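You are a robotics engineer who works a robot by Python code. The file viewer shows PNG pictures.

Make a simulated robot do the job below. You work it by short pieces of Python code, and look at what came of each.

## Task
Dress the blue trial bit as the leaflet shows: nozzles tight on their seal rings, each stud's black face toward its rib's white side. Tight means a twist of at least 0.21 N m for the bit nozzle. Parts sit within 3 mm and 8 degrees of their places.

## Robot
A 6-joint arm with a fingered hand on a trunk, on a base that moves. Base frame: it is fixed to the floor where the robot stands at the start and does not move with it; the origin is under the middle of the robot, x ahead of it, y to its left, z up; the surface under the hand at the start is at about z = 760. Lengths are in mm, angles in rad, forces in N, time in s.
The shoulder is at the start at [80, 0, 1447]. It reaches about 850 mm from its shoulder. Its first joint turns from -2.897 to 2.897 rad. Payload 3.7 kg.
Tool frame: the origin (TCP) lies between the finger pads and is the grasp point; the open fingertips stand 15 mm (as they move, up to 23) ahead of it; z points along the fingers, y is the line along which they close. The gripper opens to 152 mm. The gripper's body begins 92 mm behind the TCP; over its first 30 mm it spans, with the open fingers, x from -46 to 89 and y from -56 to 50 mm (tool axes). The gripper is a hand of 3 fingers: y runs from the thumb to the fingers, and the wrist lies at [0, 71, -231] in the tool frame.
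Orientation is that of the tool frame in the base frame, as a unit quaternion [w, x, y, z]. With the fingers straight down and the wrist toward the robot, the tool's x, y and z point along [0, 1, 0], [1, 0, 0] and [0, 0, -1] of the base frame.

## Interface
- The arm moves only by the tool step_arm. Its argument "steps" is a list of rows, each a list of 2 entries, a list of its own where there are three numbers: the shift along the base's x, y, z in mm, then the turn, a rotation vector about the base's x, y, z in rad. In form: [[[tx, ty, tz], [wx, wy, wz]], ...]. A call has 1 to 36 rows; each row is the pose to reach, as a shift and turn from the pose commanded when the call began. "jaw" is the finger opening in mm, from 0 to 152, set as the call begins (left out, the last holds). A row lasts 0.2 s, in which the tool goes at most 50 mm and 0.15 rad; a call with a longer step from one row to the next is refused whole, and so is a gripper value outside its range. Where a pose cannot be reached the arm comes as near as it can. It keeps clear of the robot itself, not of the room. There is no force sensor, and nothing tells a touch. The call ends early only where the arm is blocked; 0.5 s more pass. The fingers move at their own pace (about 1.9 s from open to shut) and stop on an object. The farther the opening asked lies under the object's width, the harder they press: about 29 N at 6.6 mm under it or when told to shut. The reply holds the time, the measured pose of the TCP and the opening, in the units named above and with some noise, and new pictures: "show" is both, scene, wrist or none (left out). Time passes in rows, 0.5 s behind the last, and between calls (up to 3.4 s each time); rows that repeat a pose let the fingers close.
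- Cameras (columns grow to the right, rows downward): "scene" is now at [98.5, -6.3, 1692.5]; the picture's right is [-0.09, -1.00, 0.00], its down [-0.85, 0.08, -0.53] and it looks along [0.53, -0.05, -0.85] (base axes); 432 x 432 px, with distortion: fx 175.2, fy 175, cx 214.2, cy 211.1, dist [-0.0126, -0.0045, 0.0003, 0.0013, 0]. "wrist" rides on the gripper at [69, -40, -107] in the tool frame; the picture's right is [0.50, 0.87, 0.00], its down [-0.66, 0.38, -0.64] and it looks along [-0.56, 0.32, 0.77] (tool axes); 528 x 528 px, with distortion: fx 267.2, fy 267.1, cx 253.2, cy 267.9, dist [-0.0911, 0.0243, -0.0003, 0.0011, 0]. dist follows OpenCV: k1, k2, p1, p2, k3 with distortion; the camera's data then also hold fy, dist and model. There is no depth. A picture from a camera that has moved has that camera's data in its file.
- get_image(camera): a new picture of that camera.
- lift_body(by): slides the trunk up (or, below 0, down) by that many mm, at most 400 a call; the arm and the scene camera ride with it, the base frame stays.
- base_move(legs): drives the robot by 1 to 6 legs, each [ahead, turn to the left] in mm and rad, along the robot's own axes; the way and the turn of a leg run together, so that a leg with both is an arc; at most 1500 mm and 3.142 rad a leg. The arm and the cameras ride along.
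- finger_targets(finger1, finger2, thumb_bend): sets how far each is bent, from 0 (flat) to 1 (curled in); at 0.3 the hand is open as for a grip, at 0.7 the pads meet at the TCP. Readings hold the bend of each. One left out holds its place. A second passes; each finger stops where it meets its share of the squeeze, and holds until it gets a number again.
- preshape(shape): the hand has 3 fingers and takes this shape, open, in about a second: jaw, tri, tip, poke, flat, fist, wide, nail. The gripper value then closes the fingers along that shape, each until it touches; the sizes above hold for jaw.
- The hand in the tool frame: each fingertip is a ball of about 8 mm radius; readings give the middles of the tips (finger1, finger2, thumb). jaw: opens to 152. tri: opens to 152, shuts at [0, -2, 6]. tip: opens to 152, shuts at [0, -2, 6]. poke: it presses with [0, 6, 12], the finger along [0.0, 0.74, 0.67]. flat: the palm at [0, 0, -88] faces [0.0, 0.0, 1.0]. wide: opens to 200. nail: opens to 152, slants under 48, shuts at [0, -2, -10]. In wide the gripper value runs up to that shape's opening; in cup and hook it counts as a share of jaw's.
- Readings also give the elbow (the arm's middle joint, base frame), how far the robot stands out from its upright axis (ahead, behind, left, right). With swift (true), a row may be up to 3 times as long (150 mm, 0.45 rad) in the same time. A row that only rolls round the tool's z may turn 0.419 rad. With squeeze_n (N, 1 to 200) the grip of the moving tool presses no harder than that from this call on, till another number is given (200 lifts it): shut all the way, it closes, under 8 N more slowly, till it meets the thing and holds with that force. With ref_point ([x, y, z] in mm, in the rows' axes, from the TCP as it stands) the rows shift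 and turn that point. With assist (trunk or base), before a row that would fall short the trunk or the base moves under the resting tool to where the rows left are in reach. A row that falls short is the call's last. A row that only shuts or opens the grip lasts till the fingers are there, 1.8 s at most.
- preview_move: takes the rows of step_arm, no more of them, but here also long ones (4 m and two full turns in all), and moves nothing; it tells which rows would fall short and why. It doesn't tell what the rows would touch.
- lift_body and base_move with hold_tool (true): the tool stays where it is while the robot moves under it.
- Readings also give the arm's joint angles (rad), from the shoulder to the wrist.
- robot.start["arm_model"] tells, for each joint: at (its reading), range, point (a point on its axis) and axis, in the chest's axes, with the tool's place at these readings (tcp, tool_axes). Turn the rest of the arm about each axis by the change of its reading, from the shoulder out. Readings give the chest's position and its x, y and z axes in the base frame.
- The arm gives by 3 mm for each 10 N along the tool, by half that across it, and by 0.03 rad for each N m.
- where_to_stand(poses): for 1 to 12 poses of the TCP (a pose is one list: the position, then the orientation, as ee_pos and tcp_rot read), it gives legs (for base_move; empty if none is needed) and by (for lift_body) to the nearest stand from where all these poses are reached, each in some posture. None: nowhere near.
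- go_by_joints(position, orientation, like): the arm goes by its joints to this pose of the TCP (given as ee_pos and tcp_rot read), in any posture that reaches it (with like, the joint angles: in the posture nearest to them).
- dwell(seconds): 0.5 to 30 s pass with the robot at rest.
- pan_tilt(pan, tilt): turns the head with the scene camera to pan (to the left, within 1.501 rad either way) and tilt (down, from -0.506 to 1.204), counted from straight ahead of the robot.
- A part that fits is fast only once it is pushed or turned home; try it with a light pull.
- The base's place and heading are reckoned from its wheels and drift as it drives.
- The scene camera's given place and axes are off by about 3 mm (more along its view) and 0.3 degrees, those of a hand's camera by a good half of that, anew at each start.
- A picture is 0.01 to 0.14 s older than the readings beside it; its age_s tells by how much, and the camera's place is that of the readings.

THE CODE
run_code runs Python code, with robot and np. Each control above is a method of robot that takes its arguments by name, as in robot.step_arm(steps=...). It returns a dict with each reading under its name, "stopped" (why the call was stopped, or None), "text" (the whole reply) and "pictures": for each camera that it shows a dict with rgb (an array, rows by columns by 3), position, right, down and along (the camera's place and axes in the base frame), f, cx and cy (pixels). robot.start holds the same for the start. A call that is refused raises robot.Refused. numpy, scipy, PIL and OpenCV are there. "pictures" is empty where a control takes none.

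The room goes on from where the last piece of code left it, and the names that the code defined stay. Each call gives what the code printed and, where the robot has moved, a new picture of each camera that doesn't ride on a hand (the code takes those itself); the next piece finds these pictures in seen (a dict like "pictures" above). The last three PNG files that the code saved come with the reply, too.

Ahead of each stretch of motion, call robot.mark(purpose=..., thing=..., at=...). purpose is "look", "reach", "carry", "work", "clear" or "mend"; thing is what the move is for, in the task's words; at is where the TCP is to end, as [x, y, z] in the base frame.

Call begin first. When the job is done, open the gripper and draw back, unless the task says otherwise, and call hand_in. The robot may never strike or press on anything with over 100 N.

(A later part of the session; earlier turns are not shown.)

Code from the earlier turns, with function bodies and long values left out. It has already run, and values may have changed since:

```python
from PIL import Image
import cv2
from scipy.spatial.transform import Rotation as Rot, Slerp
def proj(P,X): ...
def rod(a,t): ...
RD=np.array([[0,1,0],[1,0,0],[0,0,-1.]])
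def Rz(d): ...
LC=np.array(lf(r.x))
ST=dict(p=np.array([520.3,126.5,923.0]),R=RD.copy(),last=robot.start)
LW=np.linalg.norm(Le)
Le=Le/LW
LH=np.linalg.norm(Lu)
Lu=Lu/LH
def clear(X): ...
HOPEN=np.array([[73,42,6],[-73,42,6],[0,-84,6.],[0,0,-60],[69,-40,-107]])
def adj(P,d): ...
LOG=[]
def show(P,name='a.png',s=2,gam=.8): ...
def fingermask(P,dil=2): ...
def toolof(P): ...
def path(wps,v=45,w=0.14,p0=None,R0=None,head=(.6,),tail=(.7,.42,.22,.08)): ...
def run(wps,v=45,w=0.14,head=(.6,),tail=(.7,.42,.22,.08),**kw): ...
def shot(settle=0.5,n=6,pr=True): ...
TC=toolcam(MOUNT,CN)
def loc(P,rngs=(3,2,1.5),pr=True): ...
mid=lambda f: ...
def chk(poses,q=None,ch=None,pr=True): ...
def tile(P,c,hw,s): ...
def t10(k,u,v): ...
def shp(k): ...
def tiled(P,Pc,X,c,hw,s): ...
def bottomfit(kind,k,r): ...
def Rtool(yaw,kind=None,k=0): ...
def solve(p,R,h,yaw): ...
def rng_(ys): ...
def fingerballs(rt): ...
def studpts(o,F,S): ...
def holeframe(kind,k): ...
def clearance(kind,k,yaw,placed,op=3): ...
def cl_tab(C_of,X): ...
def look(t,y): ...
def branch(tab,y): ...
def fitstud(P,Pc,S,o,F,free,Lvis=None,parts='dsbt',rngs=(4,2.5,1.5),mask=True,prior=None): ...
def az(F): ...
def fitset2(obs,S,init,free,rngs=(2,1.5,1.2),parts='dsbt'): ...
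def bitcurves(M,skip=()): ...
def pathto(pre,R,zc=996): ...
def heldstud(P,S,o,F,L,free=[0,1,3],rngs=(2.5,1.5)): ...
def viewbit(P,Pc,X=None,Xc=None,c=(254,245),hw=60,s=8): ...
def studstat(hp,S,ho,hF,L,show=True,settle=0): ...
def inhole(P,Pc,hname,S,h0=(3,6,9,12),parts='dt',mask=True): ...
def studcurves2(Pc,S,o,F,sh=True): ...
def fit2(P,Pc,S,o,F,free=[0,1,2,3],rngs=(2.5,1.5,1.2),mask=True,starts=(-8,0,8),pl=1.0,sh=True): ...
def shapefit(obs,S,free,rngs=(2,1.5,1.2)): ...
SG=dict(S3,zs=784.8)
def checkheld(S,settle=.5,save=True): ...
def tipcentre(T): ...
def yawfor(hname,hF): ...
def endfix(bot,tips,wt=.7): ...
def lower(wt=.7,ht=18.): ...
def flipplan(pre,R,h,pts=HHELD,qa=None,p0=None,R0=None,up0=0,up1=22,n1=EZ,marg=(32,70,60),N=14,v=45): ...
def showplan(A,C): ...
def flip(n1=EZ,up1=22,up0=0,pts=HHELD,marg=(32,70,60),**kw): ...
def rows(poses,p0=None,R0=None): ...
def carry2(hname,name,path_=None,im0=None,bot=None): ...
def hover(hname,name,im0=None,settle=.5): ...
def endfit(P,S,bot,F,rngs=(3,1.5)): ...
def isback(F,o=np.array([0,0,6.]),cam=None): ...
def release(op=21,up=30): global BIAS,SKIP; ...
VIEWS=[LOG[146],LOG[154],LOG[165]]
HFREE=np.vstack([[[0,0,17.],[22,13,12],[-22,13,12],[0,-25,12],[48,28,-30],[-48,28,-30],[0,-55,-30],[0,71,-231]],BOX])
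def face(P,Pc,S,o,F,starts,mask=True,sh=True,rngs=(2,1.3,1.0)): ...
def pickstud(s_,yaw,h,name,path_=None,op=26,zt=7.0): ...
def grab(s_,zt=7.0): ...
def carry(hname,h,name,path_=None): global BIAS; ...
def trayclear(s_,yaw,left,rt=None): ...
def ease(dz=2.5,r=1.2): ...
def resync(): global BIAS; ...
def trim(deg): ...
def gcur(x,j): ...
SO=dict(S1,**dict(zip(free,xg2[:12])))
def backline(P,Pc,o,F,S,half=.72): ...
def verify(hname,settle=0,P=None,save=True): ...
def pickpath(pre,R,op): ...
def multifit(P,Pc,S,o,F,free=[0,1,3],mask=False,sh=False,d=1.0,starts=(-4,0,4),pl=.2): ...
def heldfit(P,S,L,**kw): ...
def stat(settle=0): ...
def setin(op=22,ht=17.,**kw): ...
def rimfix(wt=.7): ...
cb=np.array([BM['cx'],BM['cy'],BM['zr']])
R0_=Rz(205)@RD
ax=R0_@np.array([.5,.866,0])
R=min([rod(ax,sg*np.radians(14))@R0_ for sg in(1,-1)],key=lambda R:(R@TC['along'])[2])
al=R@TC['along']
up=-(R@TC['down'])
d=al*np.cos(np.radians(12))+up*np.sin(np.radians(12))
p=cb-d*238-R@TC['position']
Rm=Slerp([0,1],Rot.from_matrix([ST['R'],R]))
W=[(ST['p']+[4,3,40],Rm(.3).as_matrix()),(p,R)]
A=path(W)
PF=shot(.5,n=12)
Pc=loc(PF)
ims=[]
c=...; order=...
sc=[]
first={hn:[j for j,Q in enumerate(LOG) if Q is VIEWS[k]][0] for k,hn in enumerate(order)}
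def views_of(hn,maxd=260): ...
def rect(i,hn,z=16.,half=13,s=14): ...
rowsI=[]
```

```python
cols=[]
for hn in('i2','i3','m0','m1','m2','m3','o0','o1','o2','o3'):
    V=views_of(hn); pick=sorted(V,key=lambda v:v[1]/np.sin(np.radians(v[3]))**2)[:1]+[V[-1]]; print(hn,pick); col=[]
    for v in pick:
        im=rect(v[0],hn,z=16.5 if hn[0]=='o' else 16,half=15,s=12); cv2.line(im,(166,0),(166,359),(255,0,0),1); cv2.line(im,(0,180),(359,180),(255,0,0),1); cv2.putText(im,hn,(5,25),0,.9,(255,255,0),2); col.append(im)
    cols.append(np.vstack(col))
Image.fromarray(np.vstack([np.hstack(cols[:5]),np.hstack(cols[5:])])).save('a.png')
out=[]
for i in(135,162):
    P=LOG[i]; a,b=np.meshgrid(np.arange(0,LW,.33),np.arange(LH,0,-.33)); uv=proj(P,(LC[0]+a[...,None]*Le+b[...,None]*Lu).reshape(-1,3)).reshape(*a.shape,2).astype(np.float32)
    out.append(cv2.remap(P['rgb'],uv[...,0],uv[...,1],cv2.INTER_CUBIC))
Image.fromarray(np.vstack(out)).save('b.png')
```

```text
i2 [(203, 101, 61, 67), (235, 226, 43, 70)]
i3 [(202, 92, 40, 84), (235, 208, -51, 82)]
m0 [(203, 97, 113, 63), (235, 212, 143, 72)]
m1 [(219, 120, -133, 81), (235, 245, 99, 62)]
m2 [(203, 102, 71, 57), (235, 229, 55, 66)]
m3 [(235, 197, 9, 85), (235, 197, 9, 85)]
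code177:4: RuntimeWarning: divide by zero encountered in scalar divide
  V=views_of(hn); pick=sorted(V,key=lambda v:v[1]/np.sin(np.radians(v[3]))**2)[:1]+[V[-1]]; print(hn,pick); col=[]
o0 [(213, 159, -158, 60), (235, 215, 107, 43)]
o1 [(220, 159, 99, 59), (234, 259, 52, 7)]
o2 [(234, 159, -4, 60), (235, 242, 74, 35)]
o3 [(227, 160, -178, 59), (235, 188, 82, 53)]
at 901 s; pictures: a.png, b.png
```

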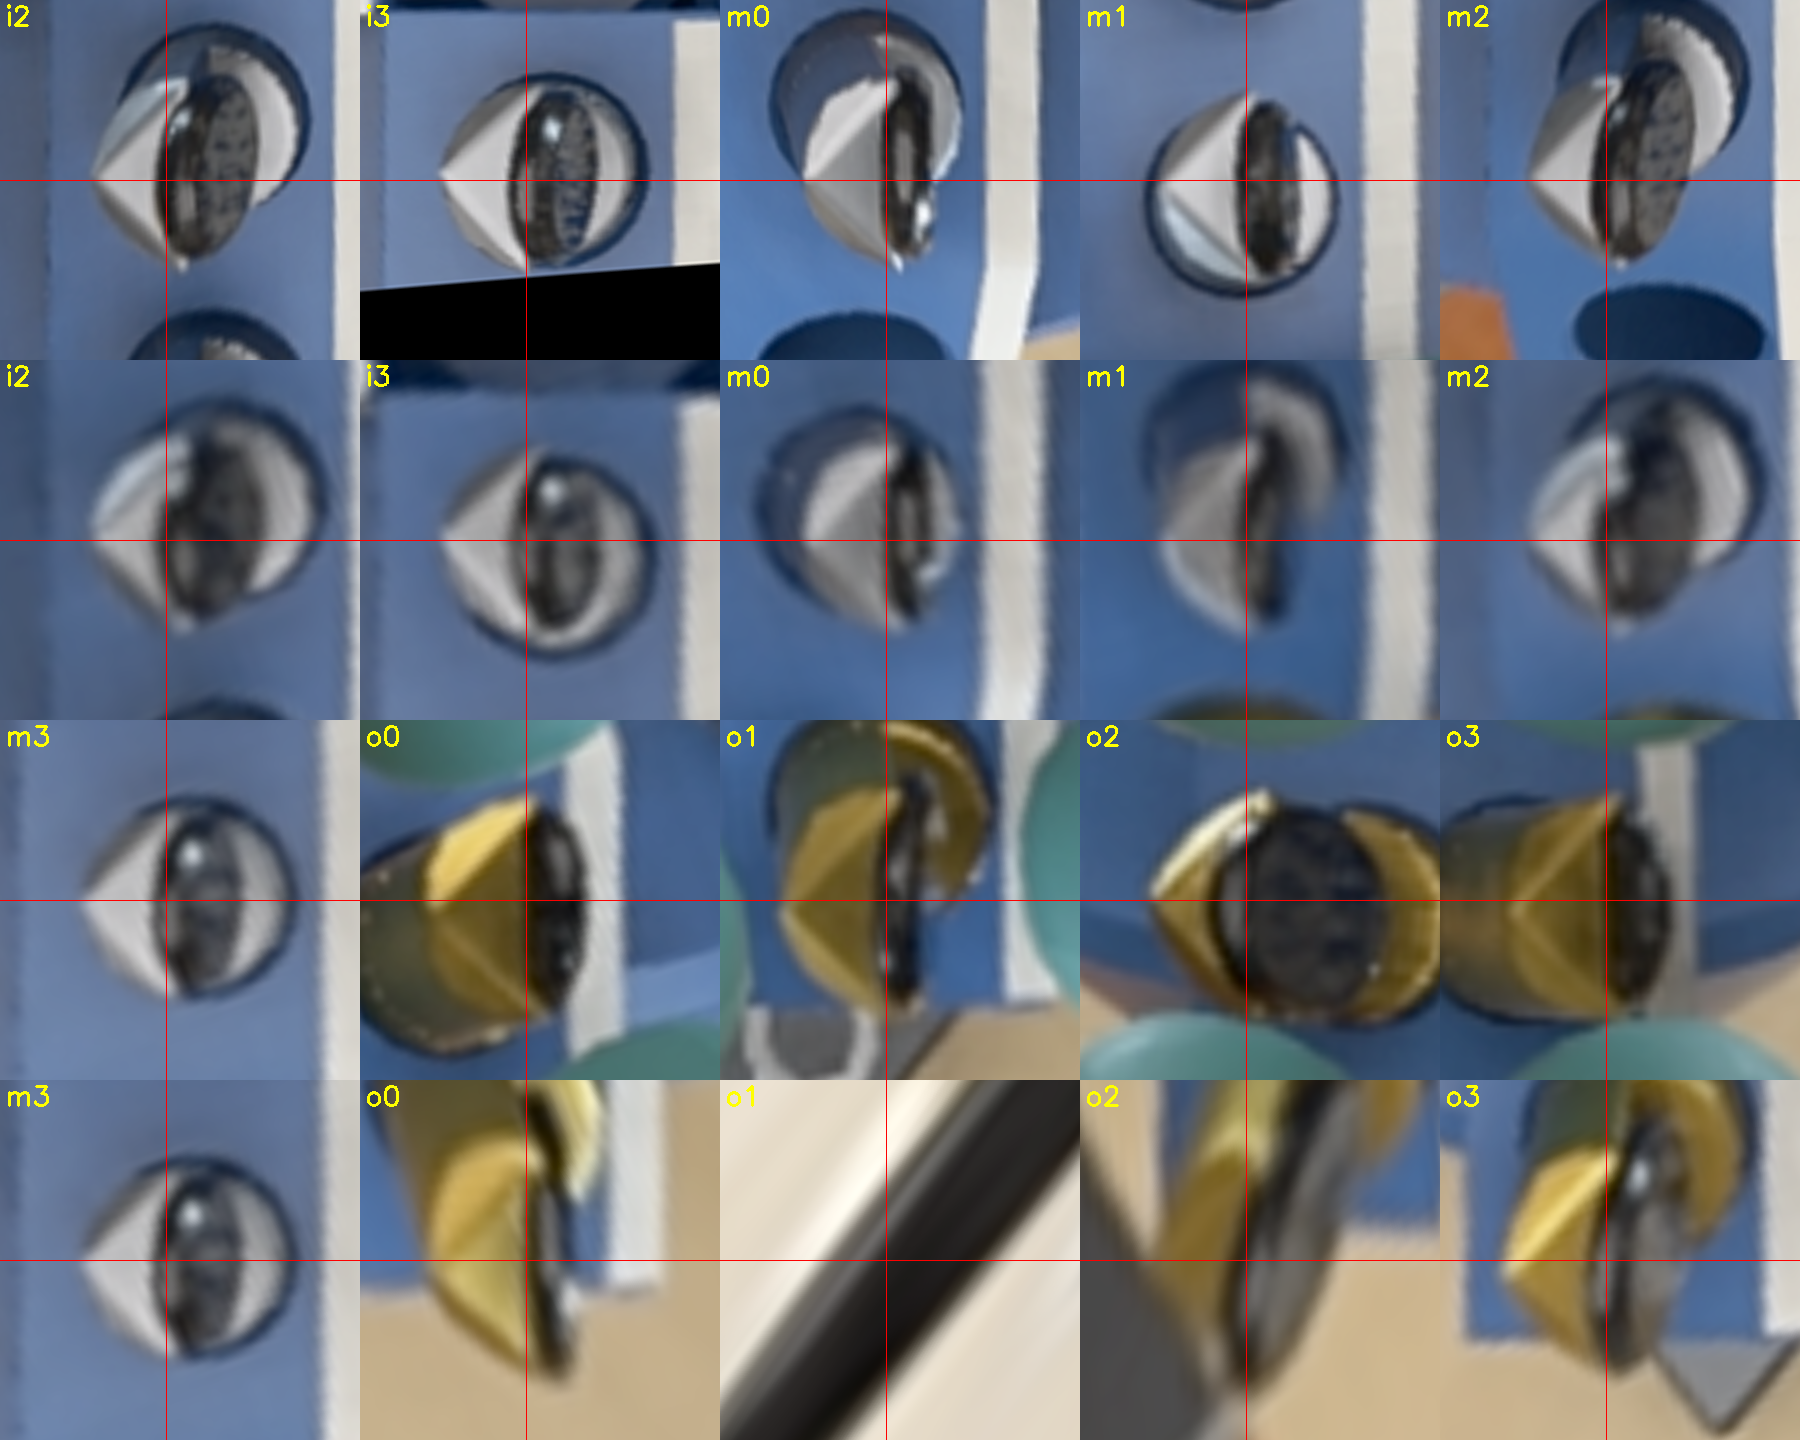

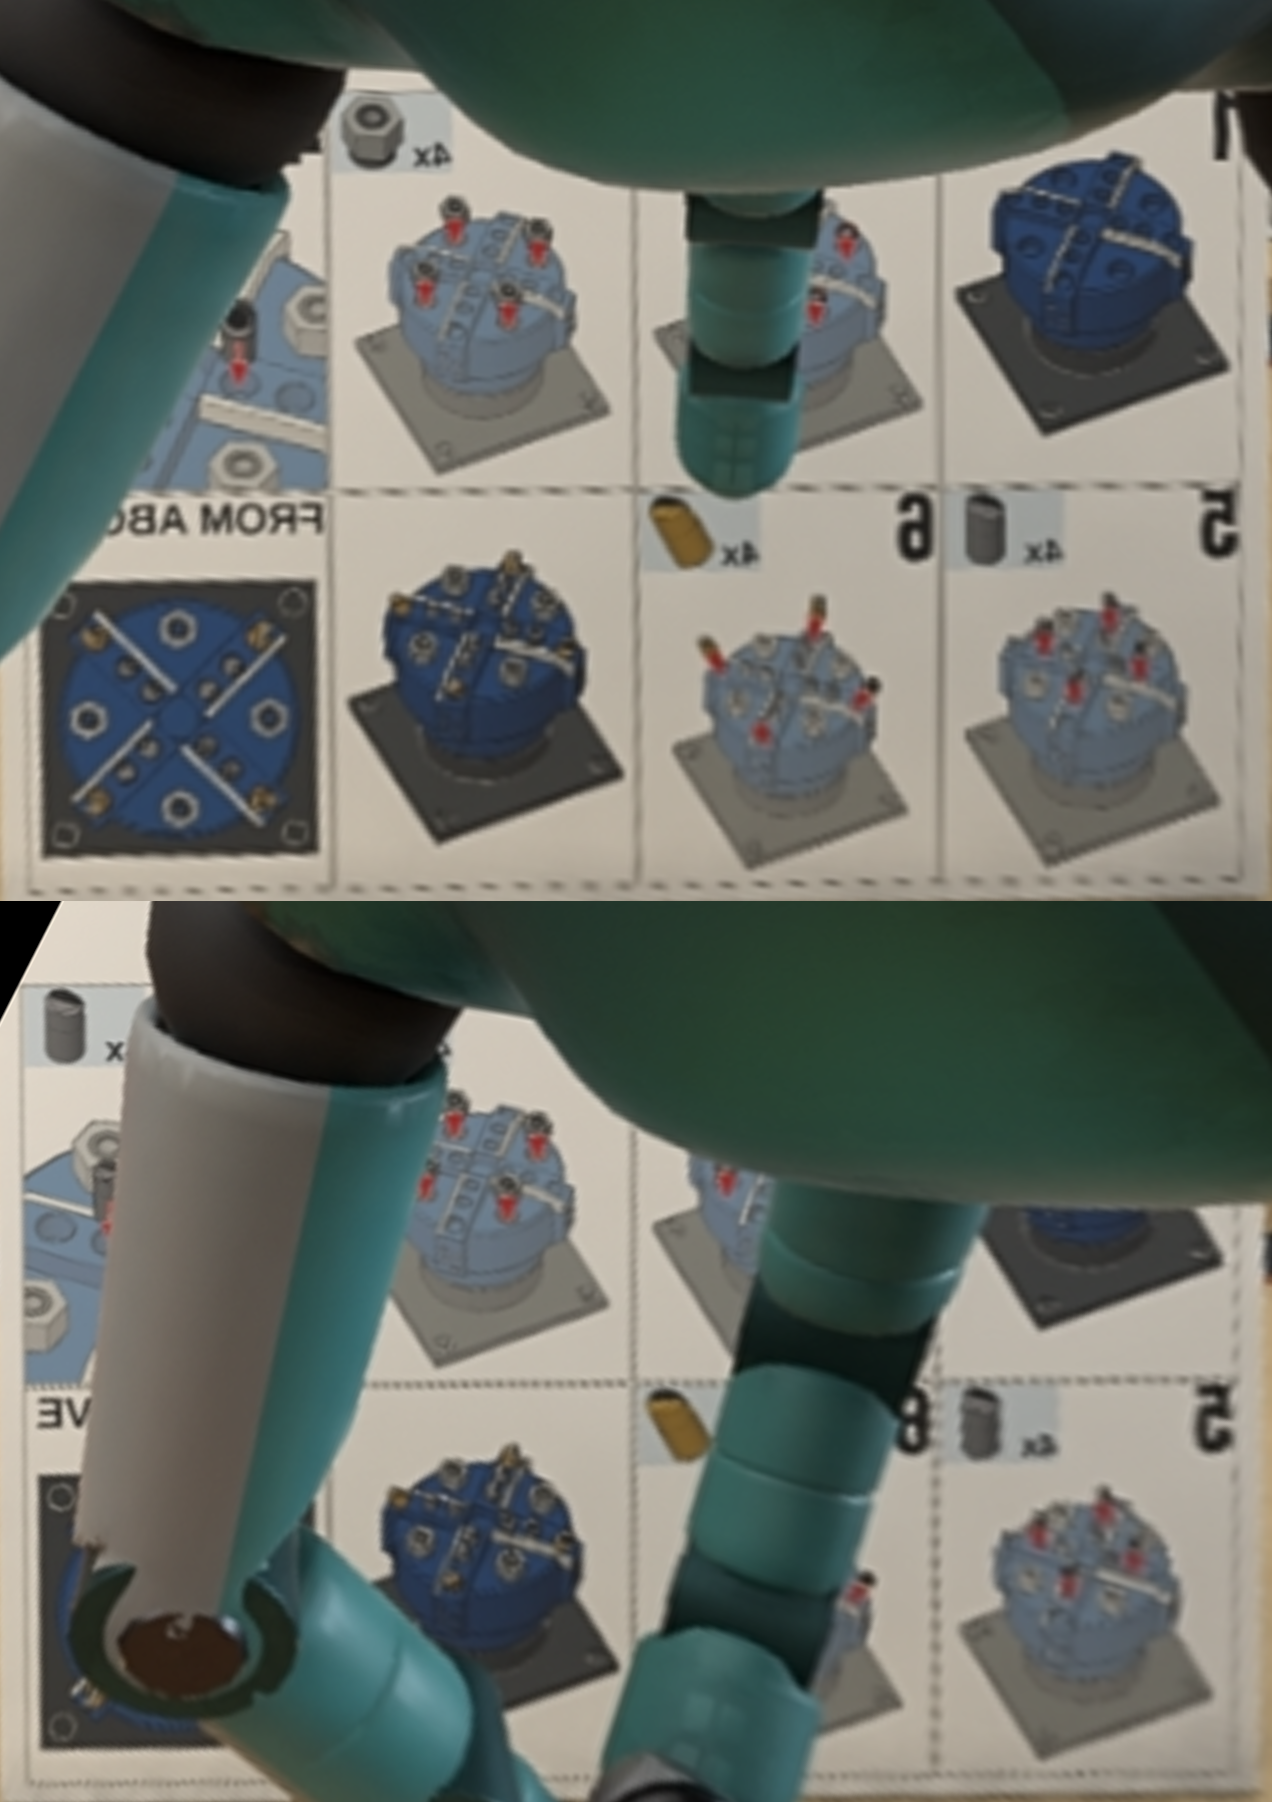

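Request:
hand_in()

```text
Handed in.
```

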